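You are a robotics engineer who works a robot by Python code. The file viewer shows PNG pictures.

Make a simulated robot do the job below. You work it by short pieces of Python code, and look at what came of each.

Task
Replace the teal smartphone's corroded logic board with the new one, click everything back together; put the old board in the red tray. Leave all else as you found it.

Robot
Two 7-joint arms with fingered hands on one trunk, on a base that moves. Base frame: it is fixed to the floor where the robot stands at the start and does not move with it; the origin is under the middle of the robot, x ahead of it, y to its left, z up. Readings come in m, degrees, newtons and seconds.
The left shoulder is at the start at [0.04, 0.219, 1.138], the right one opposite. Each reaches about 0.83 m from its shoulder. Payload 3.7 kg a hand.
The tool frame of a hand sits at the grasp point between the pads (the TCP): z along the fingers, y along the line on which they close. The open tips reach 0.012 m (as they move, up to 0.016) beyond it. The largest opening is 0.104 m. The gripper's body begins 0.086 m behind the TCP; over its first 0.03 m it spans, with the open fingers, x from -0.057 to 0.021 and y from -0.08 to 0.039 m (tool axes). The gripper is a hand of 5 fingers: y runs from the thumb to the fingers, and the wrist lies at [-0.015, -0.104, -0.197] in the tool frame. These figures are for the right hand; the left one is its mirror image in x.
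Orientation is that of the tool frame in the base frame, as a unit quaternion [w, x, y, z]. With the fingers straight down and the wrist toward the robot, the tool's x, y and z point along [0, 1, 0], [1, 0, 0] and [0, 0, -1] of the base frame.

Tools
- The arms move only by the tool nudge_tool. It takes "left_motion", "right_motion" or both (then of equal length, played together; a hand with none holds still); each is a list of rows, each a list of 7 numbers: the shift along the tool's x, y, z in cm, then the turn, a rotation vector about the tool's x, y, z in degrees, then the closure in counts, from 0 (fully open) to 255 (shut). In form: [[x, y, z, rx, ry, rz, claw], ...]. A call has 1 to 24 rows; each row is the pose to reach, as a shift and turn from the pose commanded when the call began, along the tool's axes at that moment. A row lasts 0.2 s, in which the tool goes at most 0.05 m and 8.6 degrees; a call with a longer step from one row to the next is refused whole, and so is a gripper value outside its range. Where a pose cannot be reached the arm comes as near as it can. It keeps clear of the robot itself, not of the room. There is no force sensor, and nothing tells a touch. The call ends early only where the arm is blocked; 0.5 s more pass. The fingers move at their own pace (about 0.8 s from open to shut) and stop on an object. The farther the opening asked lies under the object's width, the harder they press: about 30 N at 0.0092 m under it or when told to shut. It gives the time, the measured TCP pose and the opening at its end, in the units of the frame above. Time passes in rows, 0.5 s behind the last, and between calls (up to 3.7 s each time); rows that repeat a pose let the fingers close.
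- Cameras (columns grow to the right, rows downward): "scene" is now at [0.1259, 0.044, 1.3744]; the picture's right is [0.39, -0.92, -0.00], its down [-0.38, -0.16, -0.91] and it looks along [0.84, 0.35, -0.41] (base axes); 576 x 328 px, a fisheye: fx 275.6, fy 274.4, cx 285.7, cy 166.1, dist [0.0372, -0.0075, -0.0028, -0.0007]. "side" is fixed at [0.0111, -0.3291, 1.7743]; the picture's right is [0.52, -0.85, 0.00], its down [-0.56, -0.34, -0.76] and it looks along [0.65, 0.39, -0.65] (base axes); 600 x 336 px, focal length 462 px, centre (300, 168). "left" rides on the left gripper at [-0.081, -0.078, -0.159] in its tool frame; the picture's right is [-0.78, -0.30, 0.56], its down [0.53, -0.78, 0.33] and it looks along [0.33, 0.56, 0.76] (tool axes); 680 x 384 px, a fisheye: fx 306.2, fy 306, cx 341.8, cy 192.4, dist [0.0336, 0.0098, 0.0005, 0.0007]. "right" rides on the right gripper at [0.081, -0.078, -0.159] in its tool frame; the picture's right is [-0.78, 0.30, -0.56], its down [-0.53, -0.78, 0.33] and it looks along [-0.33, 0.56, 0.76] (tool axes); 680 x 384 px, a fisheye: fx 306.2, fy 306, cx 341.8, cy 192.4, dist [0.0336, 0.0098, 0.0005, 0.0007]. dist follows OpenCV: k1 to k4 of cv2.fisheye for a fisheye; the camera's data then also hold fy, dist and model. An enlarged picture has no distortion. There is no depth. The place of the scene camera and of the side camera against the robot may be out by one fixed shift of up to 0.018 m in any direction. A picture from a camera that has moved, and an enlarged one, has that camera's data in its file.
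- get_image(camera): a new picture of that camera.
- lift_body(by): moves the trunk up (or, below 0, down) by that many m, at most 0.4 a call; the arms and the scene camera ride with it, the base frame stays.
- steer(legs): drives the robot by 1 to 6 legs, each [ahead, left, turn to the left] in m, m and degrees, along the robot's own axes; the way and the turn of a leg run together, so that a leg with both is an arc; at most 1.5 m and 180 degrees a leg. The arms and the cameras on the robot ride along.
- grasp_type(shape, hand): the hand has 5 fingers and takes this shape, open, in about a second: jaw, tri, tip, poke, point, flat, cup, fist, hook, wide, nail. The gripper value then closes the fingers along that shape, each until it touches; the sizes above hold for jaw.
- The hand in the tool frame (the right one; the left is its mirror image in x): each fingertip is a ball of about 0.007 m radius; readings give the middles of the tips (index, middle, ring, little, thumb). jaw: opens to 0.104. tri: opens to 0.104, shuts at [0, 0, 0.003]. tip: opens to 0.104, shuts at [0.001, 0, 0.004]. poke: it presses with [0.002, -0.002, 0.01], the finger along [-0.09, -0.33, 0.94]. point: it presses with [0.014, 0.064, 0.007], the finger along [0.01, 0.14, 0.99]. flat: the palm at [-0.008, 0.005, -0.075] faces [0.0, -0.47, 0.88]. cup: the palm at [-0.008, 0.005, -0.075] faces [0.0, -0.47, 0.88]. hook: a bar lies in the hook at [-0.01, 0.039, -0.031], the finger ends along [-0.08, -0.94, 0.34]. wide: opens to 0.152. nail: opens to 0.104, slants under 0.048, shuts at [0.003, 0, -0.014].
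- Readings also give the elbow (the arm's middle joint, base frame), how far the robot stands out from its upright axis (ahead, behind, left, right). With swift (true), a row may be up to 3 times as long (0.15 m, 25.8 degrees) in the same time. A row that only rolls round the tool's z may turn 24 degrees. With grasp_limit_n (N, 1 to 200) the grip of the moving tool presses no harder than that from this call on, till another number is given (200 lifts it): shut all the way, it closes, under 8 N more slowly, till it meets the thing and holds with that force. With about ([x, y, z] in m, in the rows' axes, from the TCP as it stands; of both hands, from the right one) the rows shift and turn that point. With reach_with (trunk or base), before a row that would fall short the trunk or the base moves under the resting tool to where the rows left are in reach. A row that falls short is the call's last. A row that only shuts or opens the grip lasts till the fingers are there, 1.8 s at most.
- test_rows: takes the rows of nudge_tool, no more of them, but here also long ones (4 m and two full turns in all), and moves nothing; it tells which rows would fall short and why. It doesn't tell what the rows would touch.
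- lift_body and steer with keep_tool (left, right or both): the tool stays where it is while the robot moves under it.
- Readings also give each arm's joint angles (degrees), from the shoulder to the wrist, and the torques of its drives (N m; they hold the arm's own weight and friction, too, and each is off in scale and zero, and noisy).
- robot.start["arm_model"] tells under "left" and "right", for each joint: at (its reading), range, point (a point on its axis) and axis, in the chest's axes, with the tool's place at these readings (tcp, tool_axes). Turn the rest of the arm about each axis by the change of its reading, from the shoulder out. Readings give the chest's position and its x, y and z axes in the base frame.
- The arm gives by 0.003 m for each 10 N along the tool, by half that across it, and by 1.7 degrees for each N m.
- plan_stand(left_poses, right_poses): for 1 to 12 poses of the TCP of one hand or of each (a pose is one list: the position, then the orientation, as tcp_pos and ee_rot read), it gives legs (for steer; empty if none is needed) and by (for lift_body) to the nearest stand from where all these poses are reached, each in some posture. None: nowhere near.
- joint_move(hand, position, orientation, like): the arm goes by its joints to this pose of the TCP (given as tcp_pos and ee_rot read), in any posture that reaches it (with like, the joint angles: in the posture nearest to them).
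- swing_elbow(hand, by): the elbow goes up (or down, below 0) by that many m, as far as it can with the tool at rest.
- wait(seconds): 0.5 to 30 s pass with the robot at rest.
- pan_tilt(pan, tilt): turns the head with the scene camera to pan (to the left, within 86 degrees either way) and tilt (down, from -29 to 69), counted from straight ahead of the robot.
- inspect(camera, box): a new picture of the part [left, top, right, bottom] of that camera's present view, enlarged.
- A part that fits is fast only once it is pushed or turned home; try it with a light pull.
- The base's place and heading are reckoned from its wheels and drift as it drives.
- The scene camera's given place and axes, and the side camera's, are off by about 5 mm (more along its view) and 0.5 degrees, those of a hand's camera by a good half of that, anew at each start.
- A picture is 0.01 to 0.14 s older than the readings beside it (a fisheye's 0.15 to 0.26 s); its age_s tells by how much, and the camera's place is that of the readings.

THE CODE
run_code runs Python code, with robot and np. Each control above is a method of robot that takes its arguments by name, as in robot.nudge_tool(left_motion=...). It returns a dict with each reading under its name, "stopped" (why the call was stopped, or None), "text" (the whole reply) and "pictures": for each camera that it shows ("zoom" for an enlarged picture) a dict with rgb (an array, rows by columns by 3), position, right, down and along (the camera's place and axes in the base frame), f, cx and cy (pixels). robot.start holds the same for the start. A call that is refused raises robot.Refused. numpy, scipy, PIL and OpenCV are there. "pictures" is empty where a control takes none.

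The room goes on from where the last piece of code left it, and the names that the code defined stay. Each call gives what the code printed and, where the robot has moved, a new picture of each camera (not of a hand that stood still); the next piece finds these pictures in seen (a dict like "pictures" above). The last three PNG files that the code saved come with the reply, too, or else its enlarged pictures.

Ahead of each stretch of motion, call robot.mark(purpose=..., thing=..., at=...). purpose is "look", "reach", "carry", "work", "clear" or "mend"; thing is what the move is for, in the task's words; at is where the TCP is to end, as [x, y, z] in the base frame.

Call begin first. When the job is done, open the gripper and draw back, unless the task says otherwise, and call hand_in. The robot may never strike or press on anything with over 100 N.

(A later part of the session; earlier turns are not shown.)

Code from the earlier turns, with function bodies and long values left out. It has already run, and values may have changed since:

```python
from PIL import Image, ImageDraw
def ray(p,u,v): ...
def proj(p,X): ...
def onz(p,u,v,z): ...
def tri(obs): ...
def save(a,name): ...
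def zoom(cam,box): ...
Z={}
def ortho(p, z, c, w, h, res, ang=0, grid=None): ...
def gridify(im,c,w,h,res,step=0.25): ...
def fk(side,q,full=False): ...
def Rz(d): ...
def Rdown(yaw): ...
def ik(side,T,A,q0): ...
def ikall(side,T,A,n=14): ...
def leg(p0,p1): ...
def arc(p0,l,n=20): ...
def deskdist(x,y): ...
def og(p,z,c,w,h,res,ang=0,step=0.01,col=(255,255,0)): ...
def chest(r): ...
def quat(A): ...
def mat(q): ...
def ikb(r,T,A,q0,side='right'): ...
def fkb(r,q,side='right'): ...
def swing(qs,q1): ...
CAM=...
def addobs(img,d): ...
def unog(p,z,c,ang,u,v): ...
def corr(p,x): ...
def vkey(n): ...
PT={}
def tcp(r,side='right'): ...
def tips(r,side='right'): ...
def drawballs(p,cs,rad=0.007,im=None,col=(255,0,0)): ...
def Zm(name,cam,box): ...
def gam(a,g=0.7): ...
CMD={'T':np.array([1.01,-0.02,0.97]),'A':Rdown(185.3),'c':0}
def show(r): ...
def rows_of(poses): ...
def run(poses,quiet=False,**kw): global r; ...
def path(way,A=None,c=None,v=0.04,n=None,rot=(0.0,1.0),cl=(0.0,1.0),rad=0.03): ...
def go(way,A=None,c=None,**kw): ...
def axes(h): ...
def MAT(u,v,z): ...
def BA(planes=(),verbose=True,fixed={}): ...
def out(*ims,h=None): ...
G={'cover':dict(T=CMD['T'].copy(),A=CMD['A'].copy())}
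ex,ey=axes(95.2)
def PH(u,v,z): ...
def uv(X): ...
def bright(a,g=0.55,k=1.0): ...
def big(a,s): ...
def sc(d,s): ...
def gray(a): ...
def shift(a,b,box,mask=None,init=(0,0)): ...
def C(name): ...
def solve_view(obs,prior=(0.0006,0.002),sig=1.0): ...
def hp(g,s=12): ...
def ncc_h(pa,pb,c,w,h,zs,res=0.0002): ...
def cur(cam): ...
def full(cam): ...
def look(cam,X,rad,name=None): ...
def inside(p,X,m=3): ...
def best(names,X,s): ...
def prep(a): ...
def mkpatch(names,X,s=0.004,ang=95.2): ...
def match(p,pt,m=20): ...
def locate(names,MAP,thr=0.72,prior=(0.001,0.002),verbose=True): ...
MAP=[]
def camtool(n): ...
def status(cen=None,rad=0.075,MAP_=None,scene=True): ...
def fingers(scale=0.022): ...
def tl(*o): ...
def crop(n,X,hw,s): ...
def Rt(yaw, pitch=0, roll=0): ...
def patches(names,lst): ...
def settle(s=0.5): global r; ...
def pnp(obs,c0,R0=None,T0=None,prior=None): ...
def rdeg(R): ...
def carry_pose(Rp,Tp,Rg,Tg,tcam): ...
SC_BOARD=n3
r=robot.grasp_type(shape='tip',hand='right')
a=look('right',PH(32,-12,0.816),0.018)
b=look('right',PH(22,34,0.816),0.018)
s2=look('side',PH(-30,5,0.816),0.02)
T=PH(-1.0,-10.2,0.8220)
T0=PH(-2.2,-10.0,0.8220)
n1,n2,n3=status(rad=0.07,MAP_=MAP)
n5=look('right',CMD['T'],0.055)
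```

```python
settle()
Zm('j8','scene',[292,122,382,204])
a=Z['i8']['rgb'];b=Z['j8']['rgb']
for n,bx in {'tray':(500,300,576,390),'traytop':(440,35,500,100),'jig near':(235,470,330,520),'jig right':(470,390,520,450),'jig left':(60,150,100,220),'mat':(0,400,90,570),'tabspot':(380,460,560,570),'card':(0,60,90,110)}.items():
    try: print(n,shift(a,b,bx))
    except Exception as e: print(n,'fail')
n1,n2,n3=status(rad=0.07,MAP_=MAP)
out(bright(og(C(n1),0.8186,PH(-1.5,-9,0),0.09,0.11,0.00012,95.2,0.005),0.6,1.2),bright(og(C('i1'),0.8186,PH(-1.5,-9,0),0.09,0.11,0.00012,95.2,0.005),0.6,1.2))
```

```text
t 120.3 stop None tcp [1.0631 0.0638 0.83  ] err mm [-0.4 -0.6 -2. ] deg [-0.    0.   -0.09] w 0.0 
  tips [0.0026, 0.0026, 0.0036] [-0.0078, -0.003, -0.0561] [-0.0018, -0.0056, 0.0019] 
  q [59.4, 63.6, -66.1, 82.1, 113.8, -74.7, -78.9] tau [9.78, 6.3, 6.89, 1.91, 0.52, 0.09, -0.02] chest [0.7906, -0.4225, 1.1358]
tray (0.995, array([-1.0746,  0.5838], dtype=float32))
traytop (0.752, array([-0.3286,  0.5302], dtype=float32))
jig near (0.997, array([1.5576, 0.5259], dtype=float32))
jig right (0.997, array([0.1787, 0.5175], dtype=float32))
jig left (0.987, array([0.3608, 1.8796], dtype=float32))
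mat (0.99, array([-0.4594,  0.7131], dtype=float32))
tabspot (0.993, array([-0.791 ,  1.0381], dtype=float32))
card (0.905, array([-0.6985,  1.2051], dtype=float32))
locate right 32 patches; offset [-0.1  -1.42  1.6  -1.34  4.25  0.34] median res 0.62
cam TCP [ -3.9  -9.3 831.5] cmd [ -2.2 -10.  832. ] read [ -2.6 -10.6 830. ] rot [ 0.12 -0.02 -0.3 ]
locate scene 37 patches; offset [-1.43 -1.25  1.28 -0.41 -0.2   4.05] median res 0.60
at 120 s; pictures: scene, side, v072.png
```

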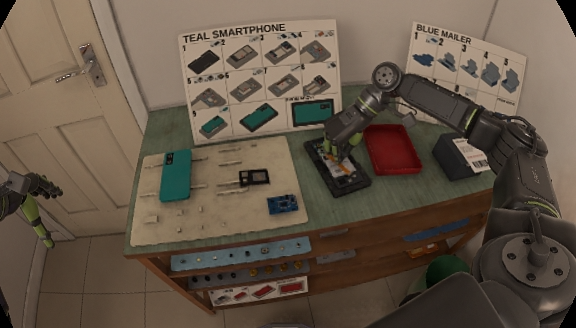

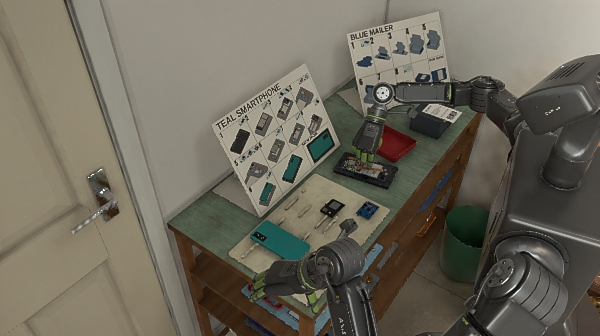

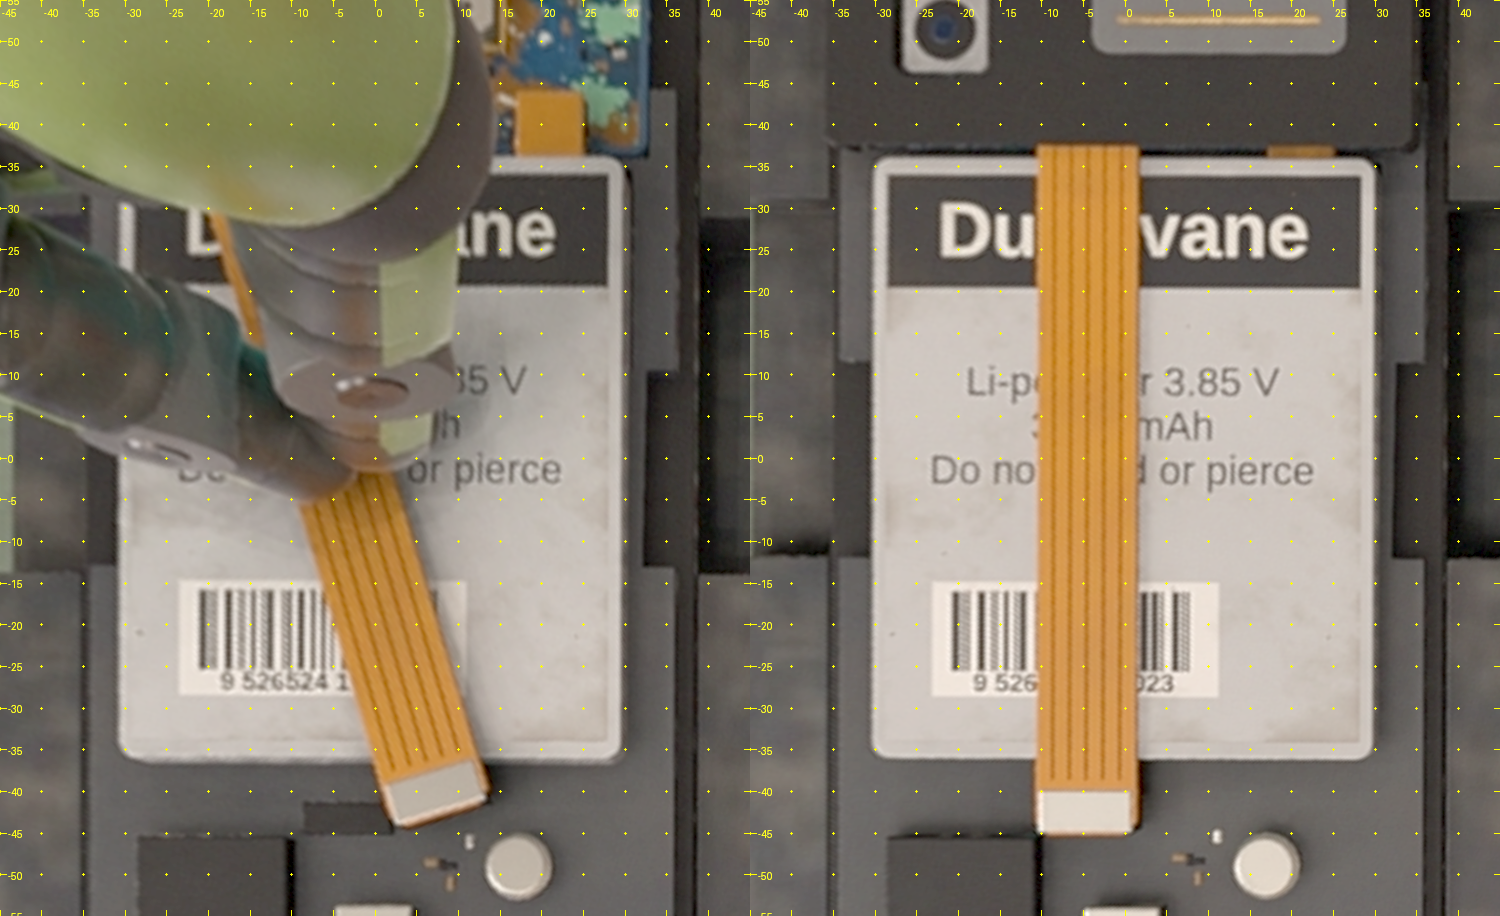

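```python
def jac(r,q=None,side='right'):
    q=np.array(r[side+'_joint angles'] if q is None else q,float); t0=fkb(r,q,side)[0]; J=np.zeros((3,7))
    for i in range(7):
        d=q.copy();d[i]+=0.1;J[:,i]=(fkb(r,d,side)[0]-t0)/np.radians(0.1)
    return J
WT=np.array([0.45,0.55,0.25,0.35,0.07,0.07,0.04])
def force(dtau,r_=None,q=None,side='right'):
    J=jac(r if r_ is None else r_,q,side); F=np.linalg.lstsq(J.T/WT[:,None],np.array(dtau)/WT,rcond=None)[0]
    return np.round([F@ex,F@ey,F[2]],1),np.round(np.array(dtau)-J.T@F,2)
q=[58.7,63.1,-66.4,81.4,113.8,-74.2,-79.8];free=np.array([9.55,6.4,6.78,1.8,0.52,0.09,-0.03])
print(jac(r,q))
for n,tau in {'grip':[8.45,7.61,5.48,0.62,-0.29,-0.13,-0.04],'+3':[11.39,7.32,7.89,1.39,0.21,-0.01,0.02],'+5':[11.64,8.41,8.48,2.04,0.74,-0.09,0.08],'+7':[13.68,8.82,10.26,2.32,1.05,-0.16,0.11],'flex press':[8.74,5.9,5.89,1.68,0.23,0.11,-0.06]}.items():
    print(n,force(np.array(tau)-free,q=q))
print('roll-over',force(np.array([6.96,5.57,2.73,0.42,-0.77,0.07,-0.25])-[11.9,4.9,6.2,2.2,0.55,0.05,-0.02],q=[62.4,50.8,-61.7,62.3,109.2,-82.3,-84.3]))
```

```text
[[-0.0357  0.5215 -0.0523 -0.2873 -0.1834 -0.0633 -0.0088]
 [ 0.3095 -0.0324  0.2483 -0.1534 -0.064   0.2121 -0.0362]
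 [ 0.4125  0.0557  0.3263  0.078   0.1038  0.0066  0.0091]]
grip (array([ 2.7, -0.4, -3. ]), array([ 0.3 , -0.08, -0.13, -0.18, -0.  ,  0.01,  0.04]))
+3 (array([3.2, 0.1, 3.5]), array([ 0.41, -0.9 ,  0.05,  0.28, -0.07, -0.  ,  0.06]))
+5 (array([ 2.2, -0.7,  6. ]), array([-0.13,  0.48,  0.  ,  0.34, -0.02,  0.04,  0.06]))
+7 (array([ 3.3, -0.9, 11.2]), array([-0.19,  0.01,  0.15,  0.53, -0.05,  0.02,  0.05]))
flex press (array([-0.1,  0.2, -2.8]), array([ 0.27, -0.27, -0.04,  0.09, -0.02, -0.01,  0.  ]))
roll-over (array([  1.2,   0.4, -10.7]), array([ 0.06,  0.54, -0.2 , -0.39,  0.08, -0.03, -0.11]))
at 120 s; pictures: none, as the robot has not moved
```

```python
nb=look('right',PH(18,50,0.816),0.026);B1=nb
zs=np.arange(0.812,0.822,0.0001)
for n,(u,v,w,h) in {'board a':(26,38,6,14),'board b':(14,41,8,9),'tab':(19.5,32,11,8),'copper':(21,58,9,14),'copperframe':(21,47.5,12,3)}.items():
    print(n,ncc_h(C(nb),C(SC_BOARD),PH(u,v,0),w/1000,h/1000,zs,0.0001))
out(bright(C(nb)['rgb'],0.6,1.3))
out(bright(og(C(nb),0.8155,PH(15,50,0),0.05,0.056,0.00006,95.2,0.005),0.6,1.3),bright(og(C(SC_BOARD),0.8155,PH(15,50,0),0.05,0.056,0.00006,95.2,0.005),0.6,1.3))
```

```text
board a (np.float64(816.3), np.float64(0.58))
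board b (np.float64(816.4), np.float64(0.4))
tab (np.float64(818.0), np.float64(0.55))
copper (np.float64(818.7), np.float64(0.79))
copperframe (np.float64(816.2), np.float64(0.64))
at 120 s; pictures: v073.png, v074.png
```

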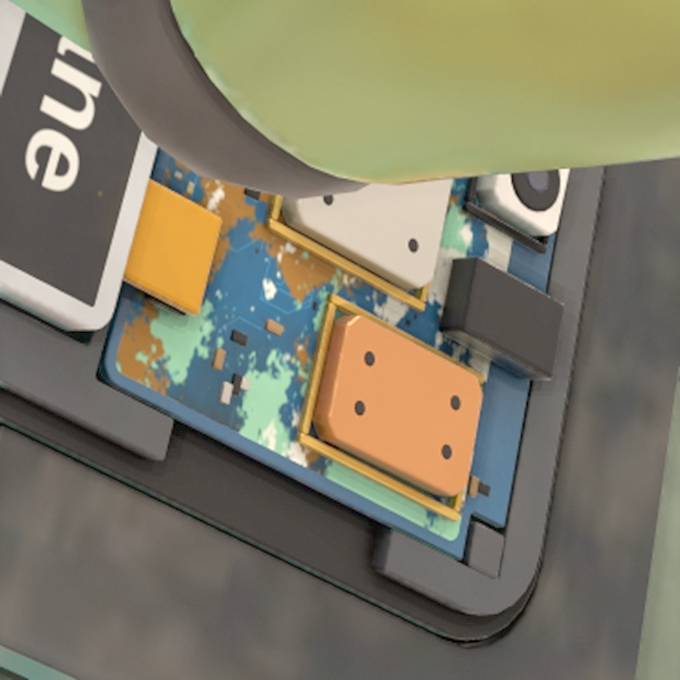

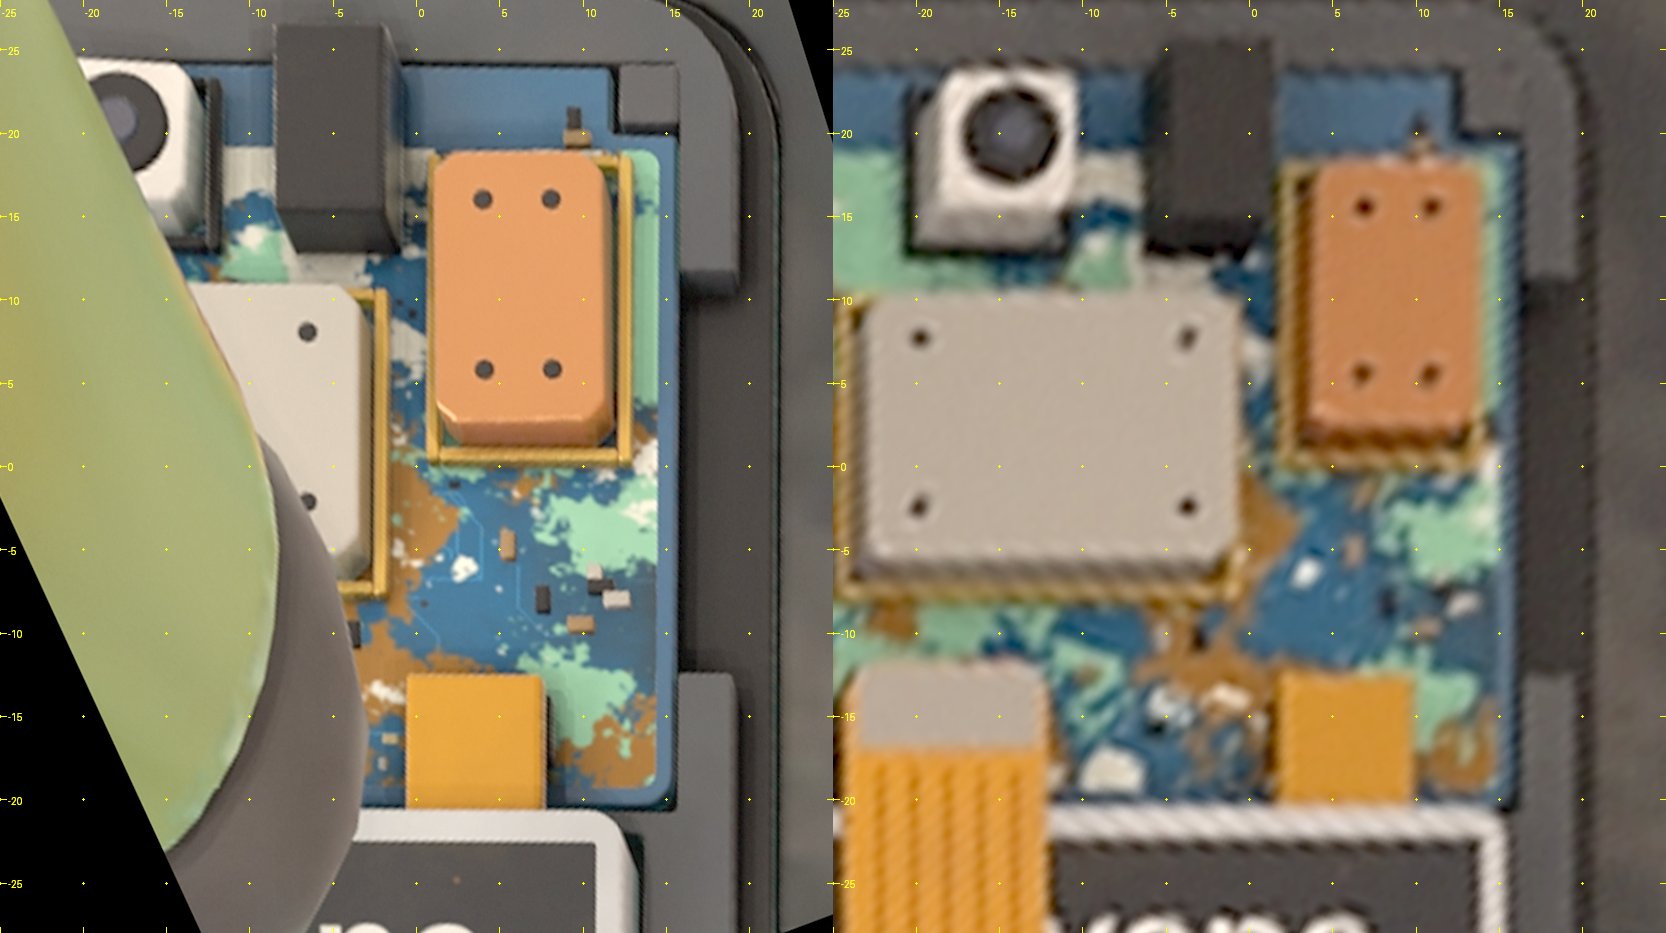

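```python
free=np.array([9.55,6.4,6.78,1.8,0.52,0.09,-0.03])
def F(): 
    f=force(np.array(r['right_joint torques'])-free)[0];print('  F',f);return f
T=PH(-1.6,-10.2,0.8220)
robot.mark(purpose='mend',thing='battery',at=list(T))
run([(CMD['T']+[0,0,0.003],CMD['A'],170),(CMD['T']+[0,0,0.003],CMD['A'],88),(CMD['T']+[0,0,0.003],CMD['A'],88),(CMD['T']+[0,0,0.003],CMD['A'],88)],quiet=True,grasp_limit_n=30)
go([T],n=4)
run([(T,CMD['A'],145)]);F();settle(1.0);f=F()
n1,n2,n3=status(rad=0.07,MAP_=MAP,scene=False)
```

```text
t 123.1 stop None tcp [1.0634 0.0652 0.8217] err mm [-0.7  0.9 -0.3] deg [-0.    0.   -0.09] w 0.0665 
  tips [-0.0002, 0.0405, 0.0037] [-0.0077, -0.0048, -0.0477] [-0.0005, -0.0427, 0.0031] 
  q [59.3, 63.0, -67.7, 80.7, 114.3, -73.5, -80.5] tau [9.47, 6.21, 6.78, 1.79, 0.41, -0.01, -0.04] chest [0.7902, -0.4226, 1.1387]
t 123.8 stop None tcp [1.064  0.0642 0.8238] err mm [-0.1 -0.1  1.8] deg [-0.    0.   -0.09] w 0.0569 
  tips [0.0002, 0.0336, 0.0038] [-0.0081, -0.0029, -0.0504] [-0.0006, -0.0358, 0.0029] 
  q [59.4, 63.0, -67.6, 80.8, 114.3, -73.6, -80.5] tau [8.65, 5.9, 5.96, 1.51, 0.22, 0.11, -0.05] chest [0.79, -0.4229, 1.1387]
  F [ 0.   0.2 -2.7]
t 124.8 stop None tcp [1.0641 0.0645 0.824 ] err mm [-0.   0.2  2. ] deg [ 0.16  0.01 -0.09] w 0.055 
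  tips [0.0002, 0.0336, 0.0038] [-0.0076, -0.0026, -0.0518] [0.0004, -0.0355, 0.0027] 
  q [59.4, 63.0, -67.6, 80.8, 114.3, -73.6, -80.5] tau [8.42, 5.59, 5.65, 1.39, 0.17, -0.01, -0.03] chest [0.7901, -0.4228, 1.1387]
  F [ 0.1 -0.3 -3.2]
locate right 28 patches; offset [ 1.58 -1.76  1.36 -0.57  2.21  1.73] median res 0.44
cam TCP [ -3.   -7.9 823.3] cmd [ -1.6 -10.2 822. ] read [ -1.6 -10.  824. ] rot [ 0.06 -0.02 -0.31]
at 125 s; pictures: scene, right, side, 481_zoom.png, 482_zoom.png
```

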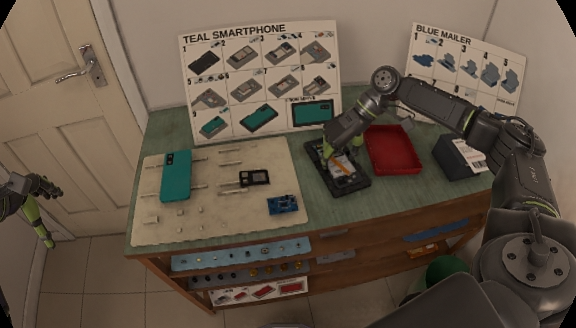

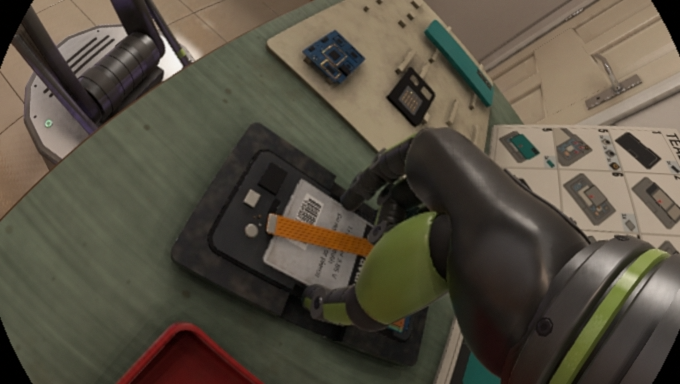

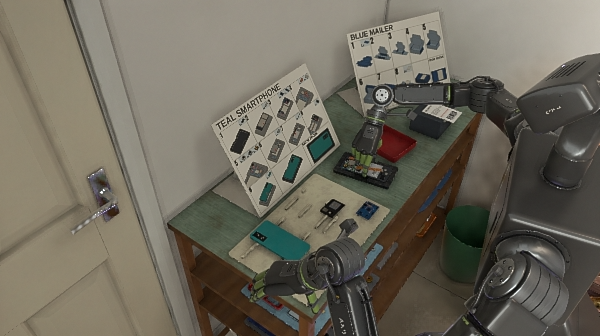

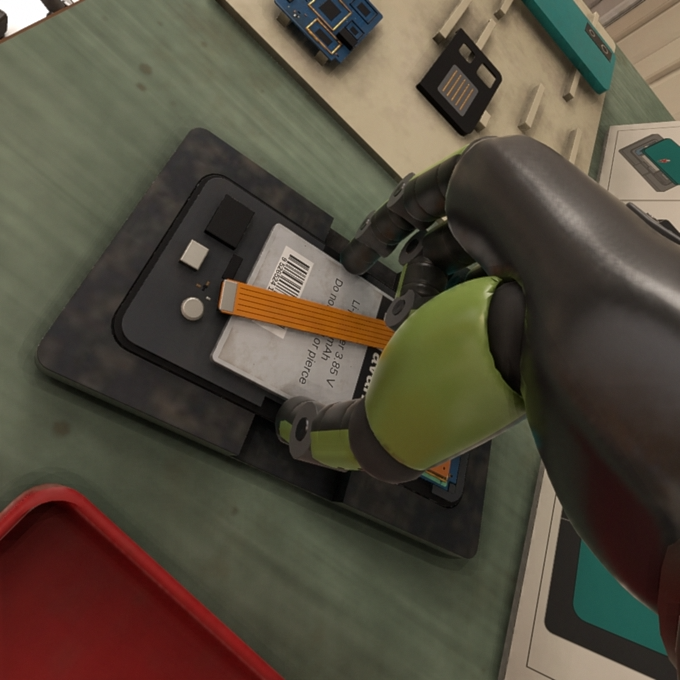

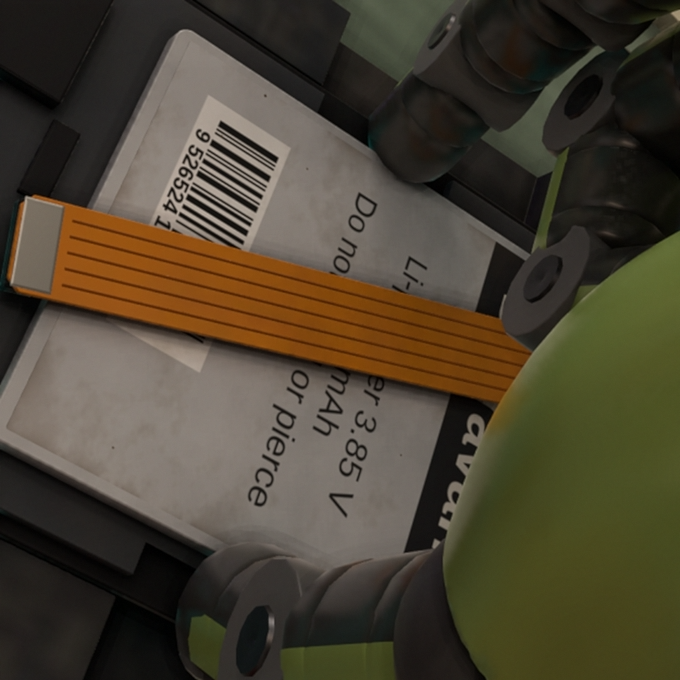

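```python
run([(T,CMD['A'],185)]);F();settle(0.7);f=F()
T0=CMD['T'].copy()
if r['right_gripper_width']>0.050:
  robot.mark(purpose='work',thing='battery',at=list(T0+[0,0,0.014]))
  for dz in(0.006,0.009,0.011,0.013,0.015):
    run([(T0+[0,0,dz],CMD['A'],185)]);f=F()
    if r['right_gripper_width']<0.048 or (dz>0.008 and f[2]<4): break
settle()
n1,n2,n3=status(rad=0.07,MAP_=MAP)
n5=look('right',CMD['T'],0.055)
out(bright(C(n5)['rgb'],0.6,1.4),bright(C(n3)['rgb'],0.6,1.4))
```

```text
t 125.5 stop None tcp [1.0639 0.0647 0.824 ] err mm [-0.2  0.4  2. ] deg [ 0.16  0.01 -0.26] w 0.0538 
  tips [0.0014, 0.0352, 0.0035] [-0.0078, -0.0029, -0.0534] [0.0012, -0.0346, 0.0031] 
  q [59.4, 63.1, -67.6, 80.8, 114.3, -73.5, -80.4] tau [8.29, 6.37, 5.66, 1.76, 0.18, -0.08, -0.05] chest [0.79, -0.4228, 1.1387]
  F [ 0.3 -0.6 -2.9]
t 126.2 stop None tcp [1.064  0.0646 0.824 ] err mm [-0.1  0.3  2. ] deg [ 0.16  0.01 -0.09] w 0.0509 
  tips [0.0, 0.0352, 0.0039] [-0.0082, -0.0035, -0.0558] [0.0012, -0.0346, 0.0031] 
  q [59.4, 63.0, -67.6, 80.8, 114.3, -73.6, -80.4] tau [8.56, 5.96, 5.62, 1.39, 0.27, -0.19, -0.07] chest [0.79, -0.4228, 1.1387]
  F [ 0.3 -1.  -2.5]
t 126.9 stop None tcp [1.0646 0.0664 0.824 ] err mm [ 0.5  2.1 -4. ] deg [-0.16 -0.01 -0.26] w 0.0486 
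  tips [0.0004, 0.0345, 0.0044] [-0.0078, -0.0023, -0.0574] [0.0012, -0.0346, 0.0031] 
  q [59.4, 63.3, -67.5, 81.4, 114.2, -73.6, -79.9] tau [11.45, 7.78, 8.64, 3.23, 1.44, -1.07, 0.05] chest [0.7909, -0.4211, 1.1373]
  F [ 1.3 -5.   9. ]
t 127.7 stop None tcp [1.0631 0.0644 0.8304] err mm [-1.   0.1 -0.6] deg [-0.    0.   -0.09] w 0.0236 
  tips [0.0015, 0.0206, 0.0042] [-0.0079, -0.0039, -0.0469] [0.0001, -0.0212, 0.0029] 
  q [59.9, 63.5, -67.2, 81.6, 114.3, -74.3, -79.6] tau [9.94, 6.75, 6.97, 2.04, 0.54, 0.06, 0.0] chest [0.79, -0.4229, 1.1378]
  F [ 0.3 -0.2  0.8]
t 128.2 stop None tcp [1.0632 0.0646 0.8304] err mm [-0.9  0.3 -0.6] deg [-0.    0.   -0.09] w 0.0262 
  tips [0.0003, 0.0215, 0.004] [-0.0079, -0.0039, -0.0469] [0.0004, -0.0221, 0.003] 
  q [59.9, 63.5, -67.3, 81.6, 114.3, -74.3, -79.6] tau [9.56, 5.9, 6.78, 1.84, 0.53, 0.09, 0.0] chest [0.79, -0.4228, 1.1378]
locate right 31 patches; offset [ 1.27 -1.11  0.47  0.28  3.22 -2.  ] median res 0.57
cam TCP [ -3.2  -7.9 830.5] cmd [ -1.6 -10.2 831. ] read [ -2.5  -9.8 830.4] rot [ 0.17 -0.07 -0.08]
locate scene 36 patches; offset [-0.45 -1.41  1.35 -0.67 -2.15  0.58] median res 0.59
at 128 s; pictures: scene, right, side, v075.png
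```

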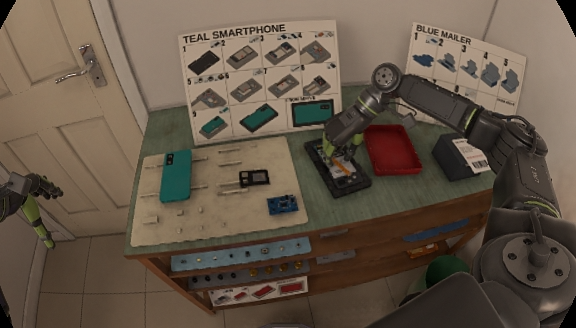

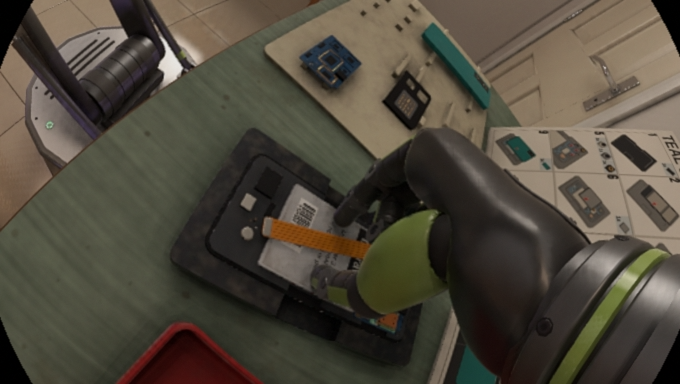

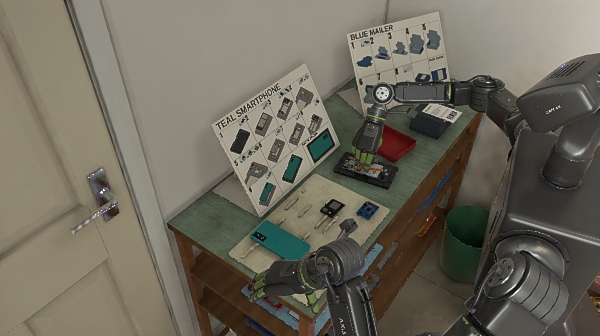

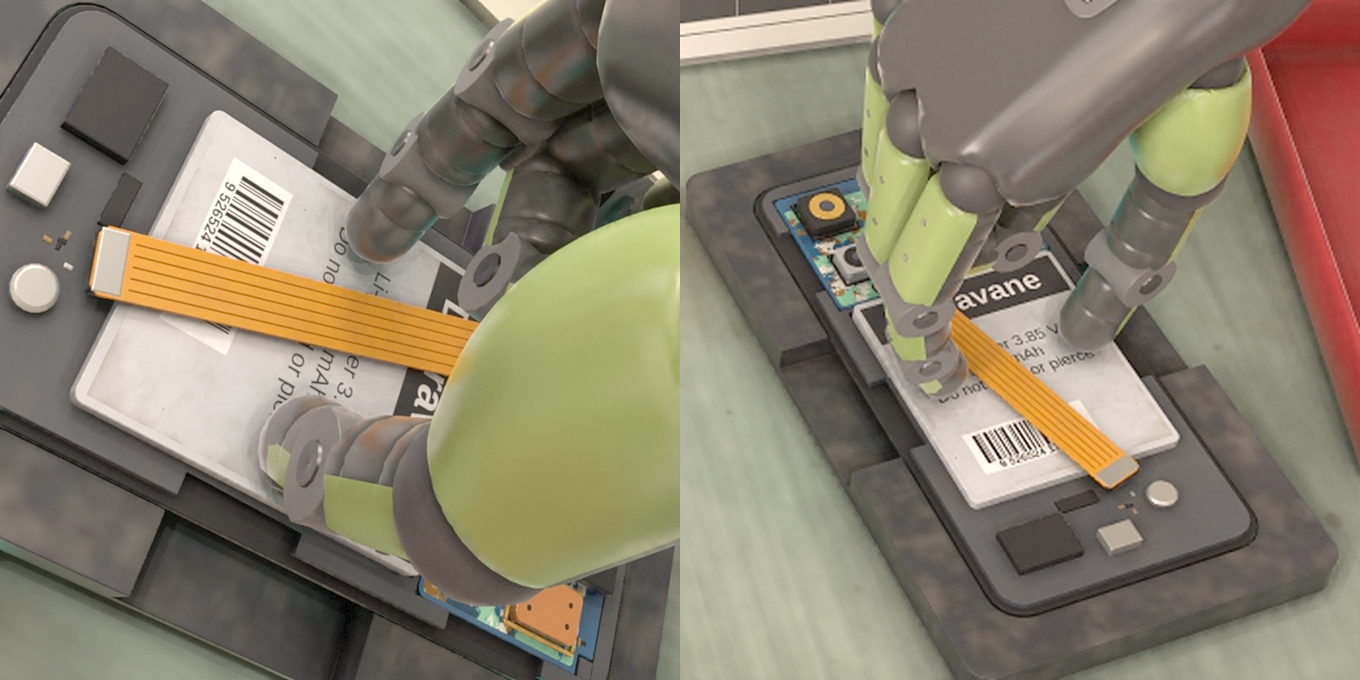

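```python
import inspect as _i
n1=look('scene',PH(0,0,0.815),0.11); n2=look('right',PH(10,30,0.817),0.04); n3=look('side',PH(0,0,0.815),0.12)
out(gam(Z[n1]['rgb']),gam(Z[n2]['rgb']))
p=robot.get_image(camera='scene')['pictures']['scene']; out(big(gam(p['rgb']),2))
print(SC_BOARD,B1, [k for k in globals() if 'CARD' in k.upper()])
```

```text
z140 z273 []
at 128 s; pictures: v076.png, v077.png
```

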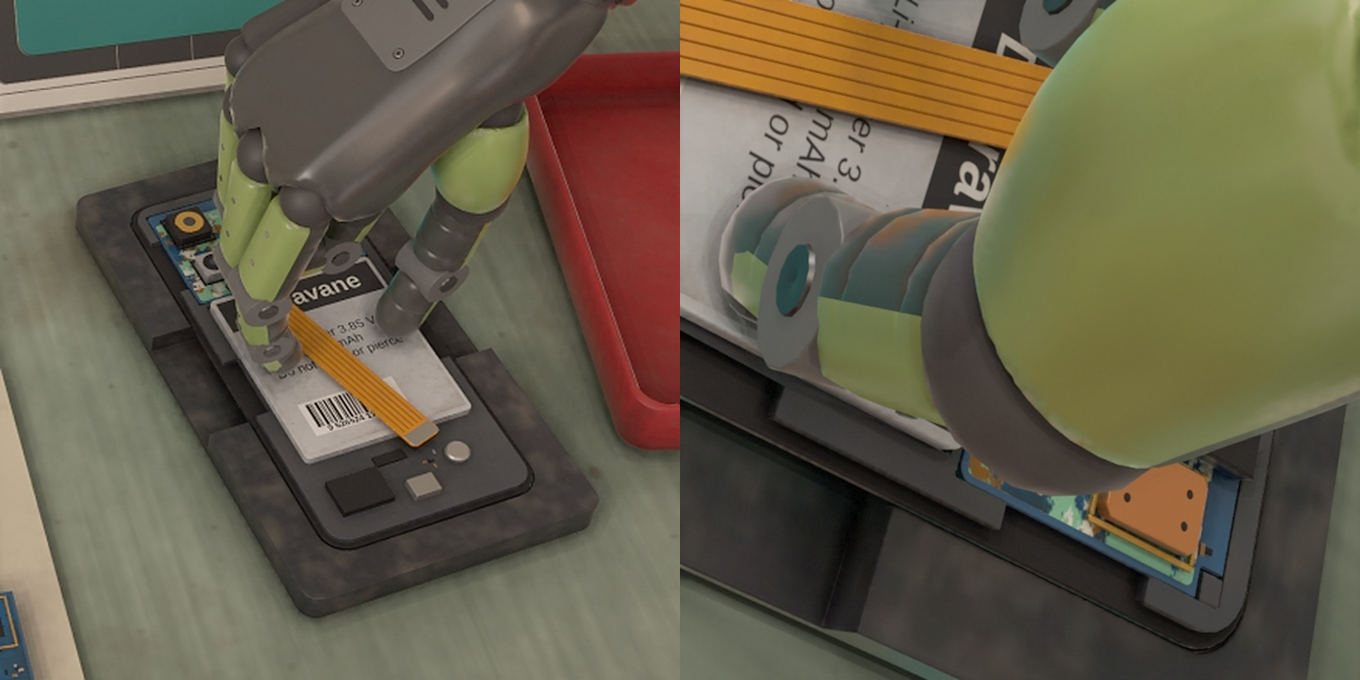

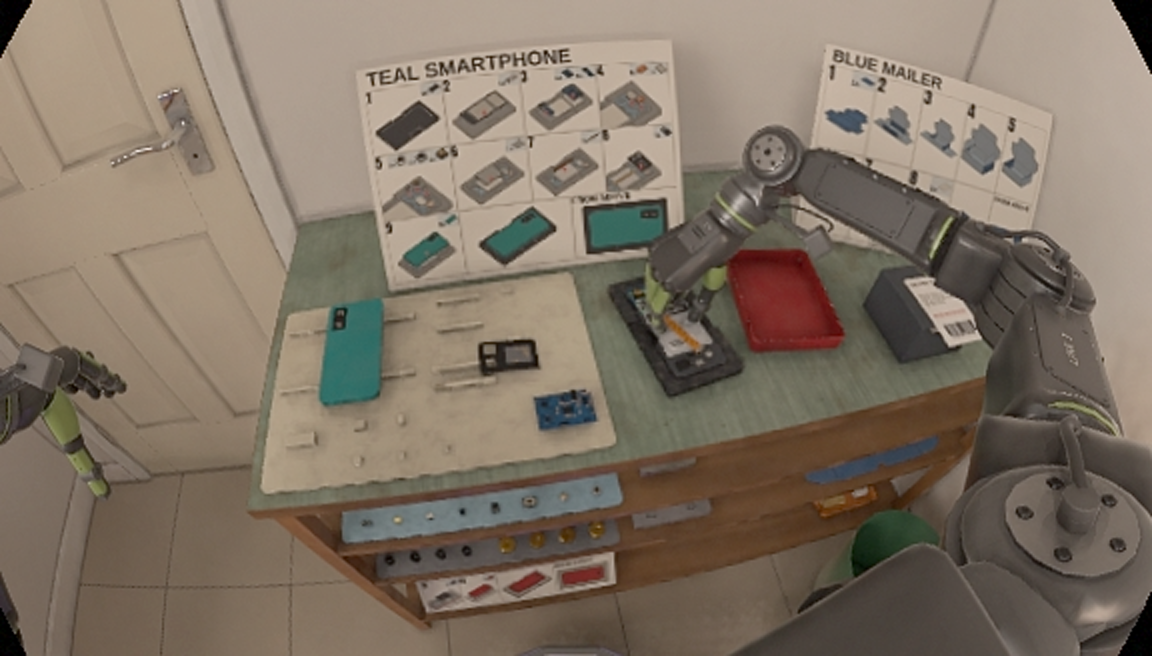

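```python
print([ (k,CAM[k],Z[k]['rgb'].shape[:2]) for k in list(Z)[-60:] if k.startswith('z')][:60])
out(gam(Z['z140']['rgb']),gam(Z['z273']['rgb']))
out(gam(og(C('z140'),0.818,PH(0,40,0),0.08,0.08,0.0001,95.2,0.005)),gam(og(C('z273'),0.818,PH(0,40,0),0.08,0.08,0.0001,95.2,0.005)))
```

```text
[('z229', 'scene', (576, 576)), ('z230', 'scene', (576, 576)), ('z231', 'right', (680, 680)), ('z233', 'right', (680, 680)), ('z234', 'right', (680, 680)), ('z236', 'scene', (576, 576)), ('z237', 'scene', (576, 576)), ('z238', 'right', (680, 680)), ('z240', 'right', (680, 680)), ('z241', 'right', (680, 680)), ('z243', 'right', (680, 680)), ('z244', 'right', (680, 680)), ('z246', 'scene', (576, 576)), ('z247', 'scene', (576, 576)), ('z248', 'right', (680, 680)), ('z249', 'right', (680, 680)), ('z250', 'right', (680, 680)), ('z252', 'side', (336, 600)), ('z254', 'right', (680, 680)), ('z255', 'right', (680, 680)), ('z257', 'scene', (576, 576)), ('z258', 'scene', (576, 576)), ('z259', 'right', (680, 680)), ('z261', 'right', (680, 680)), ('z262', 'right', (680, 680)), ('z264', 'scene', (576, 576)), ('z265', 'scene', (576, 576)), ('z266', 'right', (680, 680)), ('z268', 'right', (680, 680)), ('z269', 'right', (680, 680)), ('z271', 'scene', (576, 576)), ('z272', 'scene', (576, 576)), ('z273', 'right', (680, 680)), ('z275', 'right', (680, 680)), ('z276', 'right', (680, 680)), ('z278', 'right', (680, 680)), ('z279', 'right', (680, 680)), ('z281', 'scene', (576, 576)), ('z282', 'scene', (576, 576)), ('z283', 'right', (680, 680)), ('z284', 'scene', (576, 576)), ('z285', 'right', (680, 680)), ('z287', 'side', (336, 600))]
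at 128 s; pictures: v078.png, v079.png
```

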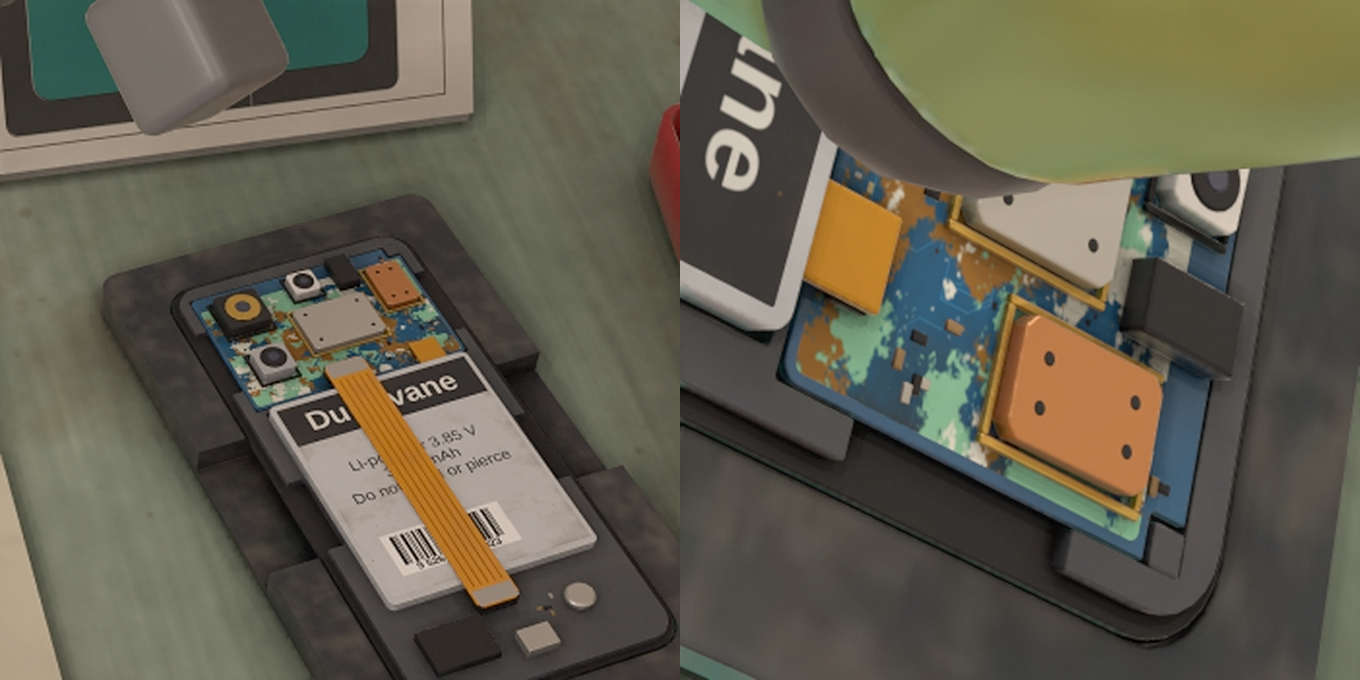

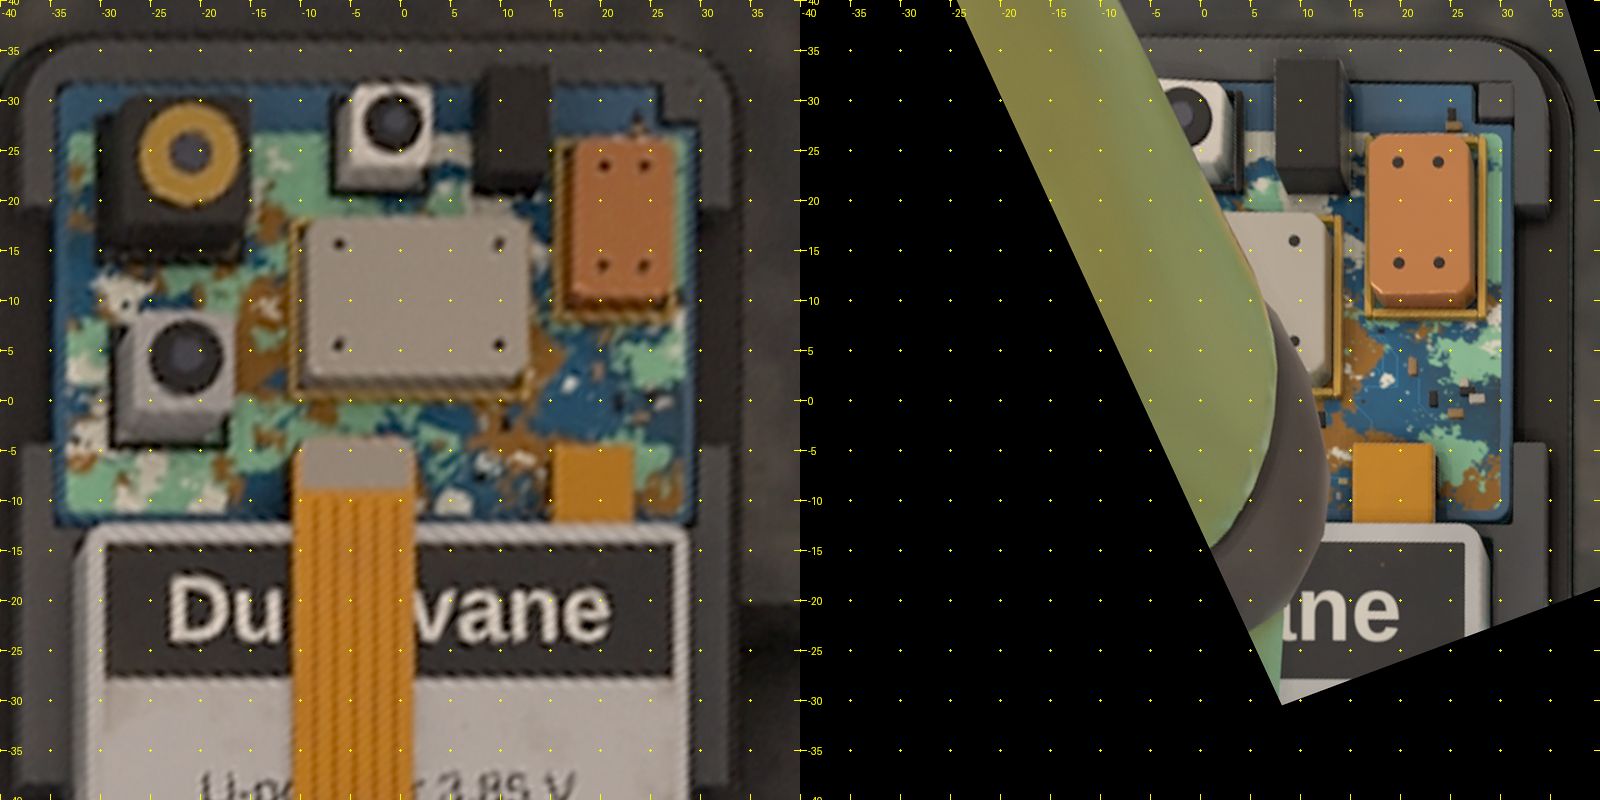

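```python
nb=look('scene',[0.905,-0.009,0.8135],0.045)
a=gam(og(C(nb),0.8135,[0.905,-0.009],0.08,0.06,0.0001,85.3,0.005))
out(a,gam(crop('z273',PH(20,31,0.817),100,3)))
# earlier hand-camera pictures that show the new board
L=[]
for k in Z:
    if k.startswith('z') and CAM[k]=='right':
        p=C(k);X=np.array([0.905,-0.009,0.8135]);q=proj(p,X);H,W=p['rgb'].shape[:2]
        if (X-p['position'])@p['along']>0 and 30<q[0]<W-30 and 30<q[1]<H-30: L.append((k,round(p['f']/np.linalg.norm(X-p['position'])/1000,1)))
print(L)
```

```text
z273 56 152 3
[('z7', np.float64(1.3)), ('z14', np.float64(1.3)), ('z21', np.float64(1.4)), ('z28', np.float64(1.3)), ('z35', np.float64(1.3)), ('z38', np.float64(1.3)), ('z150', np.float64(1.6)), ('z153', np.float64(1.6)), ('z167', np.float64(1.6))]
at 128 s; pictures: v080.png
```

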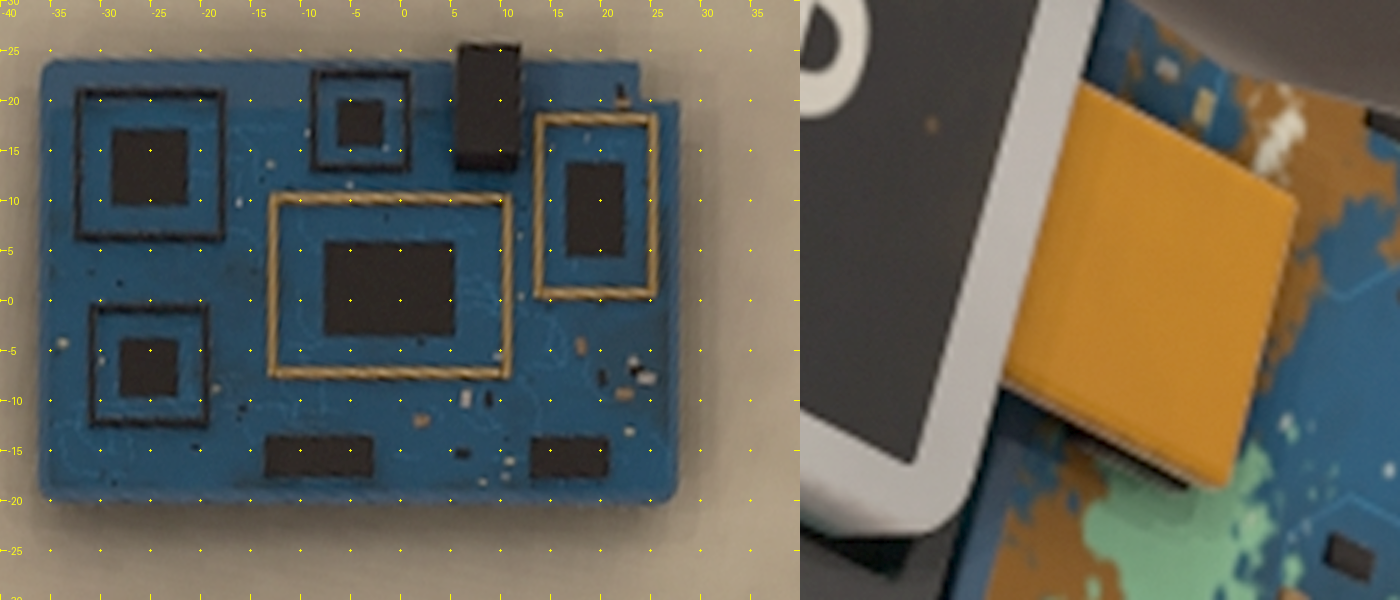

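```python
print(type(PT), (list(PT.keys()) if isinstance(PT,dict) else len(PT)))
print({k:(str(v)[:200]) for k,v in G.items()})
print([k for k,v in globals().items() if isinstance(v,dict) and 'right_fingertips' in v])
def sheet(names,w=400,cols=4):
    ims=[]
    for n in names:
        a=Image.fromarray(gam(Z[n]['rgb'])).resize((w,w)); ImageDraw.Draw(a).text((4,4),n,fill=(255,255,0)); ims.append(np.array(a))
    while len(ims)%cols: ims.append(np.zeros_like(ims[0]))
    out(np.vstack([np.hstack(ims[i:i+cols]) for i in range(0,len(ims),cols)]))
sheet(['z234','z237','z238','z241','z244','z247','z248','z249','z250','z255','z258','z259'])
sheet(['z262','z265','z266','z269','z272','z276','z279','z282'])
```

```text
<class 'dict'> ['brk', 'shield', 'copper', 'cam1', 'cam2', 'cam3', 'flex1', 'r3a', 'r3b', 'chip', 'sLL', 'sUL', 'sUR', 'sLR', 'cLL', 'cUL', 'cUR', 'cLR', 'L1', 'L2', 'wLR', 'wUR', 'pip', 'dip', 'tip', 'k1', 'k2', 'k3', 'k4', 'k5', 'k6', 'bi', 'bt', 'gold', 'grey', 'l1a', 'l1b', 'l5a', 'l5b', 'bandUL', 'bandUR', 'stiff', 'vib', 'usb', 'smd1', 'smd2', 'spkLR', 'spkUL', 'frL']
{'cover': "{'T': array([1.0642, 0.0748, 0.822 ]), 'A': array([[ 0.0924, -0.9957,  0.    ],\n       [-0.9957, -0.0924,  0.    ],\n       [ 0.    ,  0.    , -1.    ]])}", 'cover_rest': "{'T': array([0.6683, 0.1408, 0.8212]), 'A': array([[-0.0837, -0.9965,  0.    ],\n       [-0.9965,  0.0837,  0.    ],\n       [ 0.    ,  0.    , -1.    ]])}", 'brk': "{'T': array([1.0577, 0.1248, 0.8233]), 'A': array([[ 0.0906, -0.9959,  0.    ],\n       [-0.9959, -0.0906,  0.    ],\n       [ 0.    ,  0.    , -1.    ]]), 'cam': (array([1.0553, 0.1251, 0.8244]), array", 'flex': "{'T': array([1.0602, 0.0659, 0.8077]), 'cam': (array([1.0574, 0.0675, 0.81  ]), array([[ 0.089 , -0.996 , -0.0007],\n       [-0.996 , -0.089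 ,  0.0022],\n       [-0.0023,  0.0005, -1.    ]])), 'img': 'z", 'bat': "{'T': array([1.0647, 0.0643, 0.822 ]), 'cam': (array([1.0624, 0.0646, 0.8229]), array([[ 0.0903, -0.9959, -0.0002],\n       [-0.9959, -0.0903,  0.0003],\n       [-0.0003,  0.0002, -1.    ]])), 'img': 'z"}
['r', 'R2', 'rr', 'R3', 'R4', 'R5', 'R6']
at 128 s; pictures: v081.png, v082.png
```

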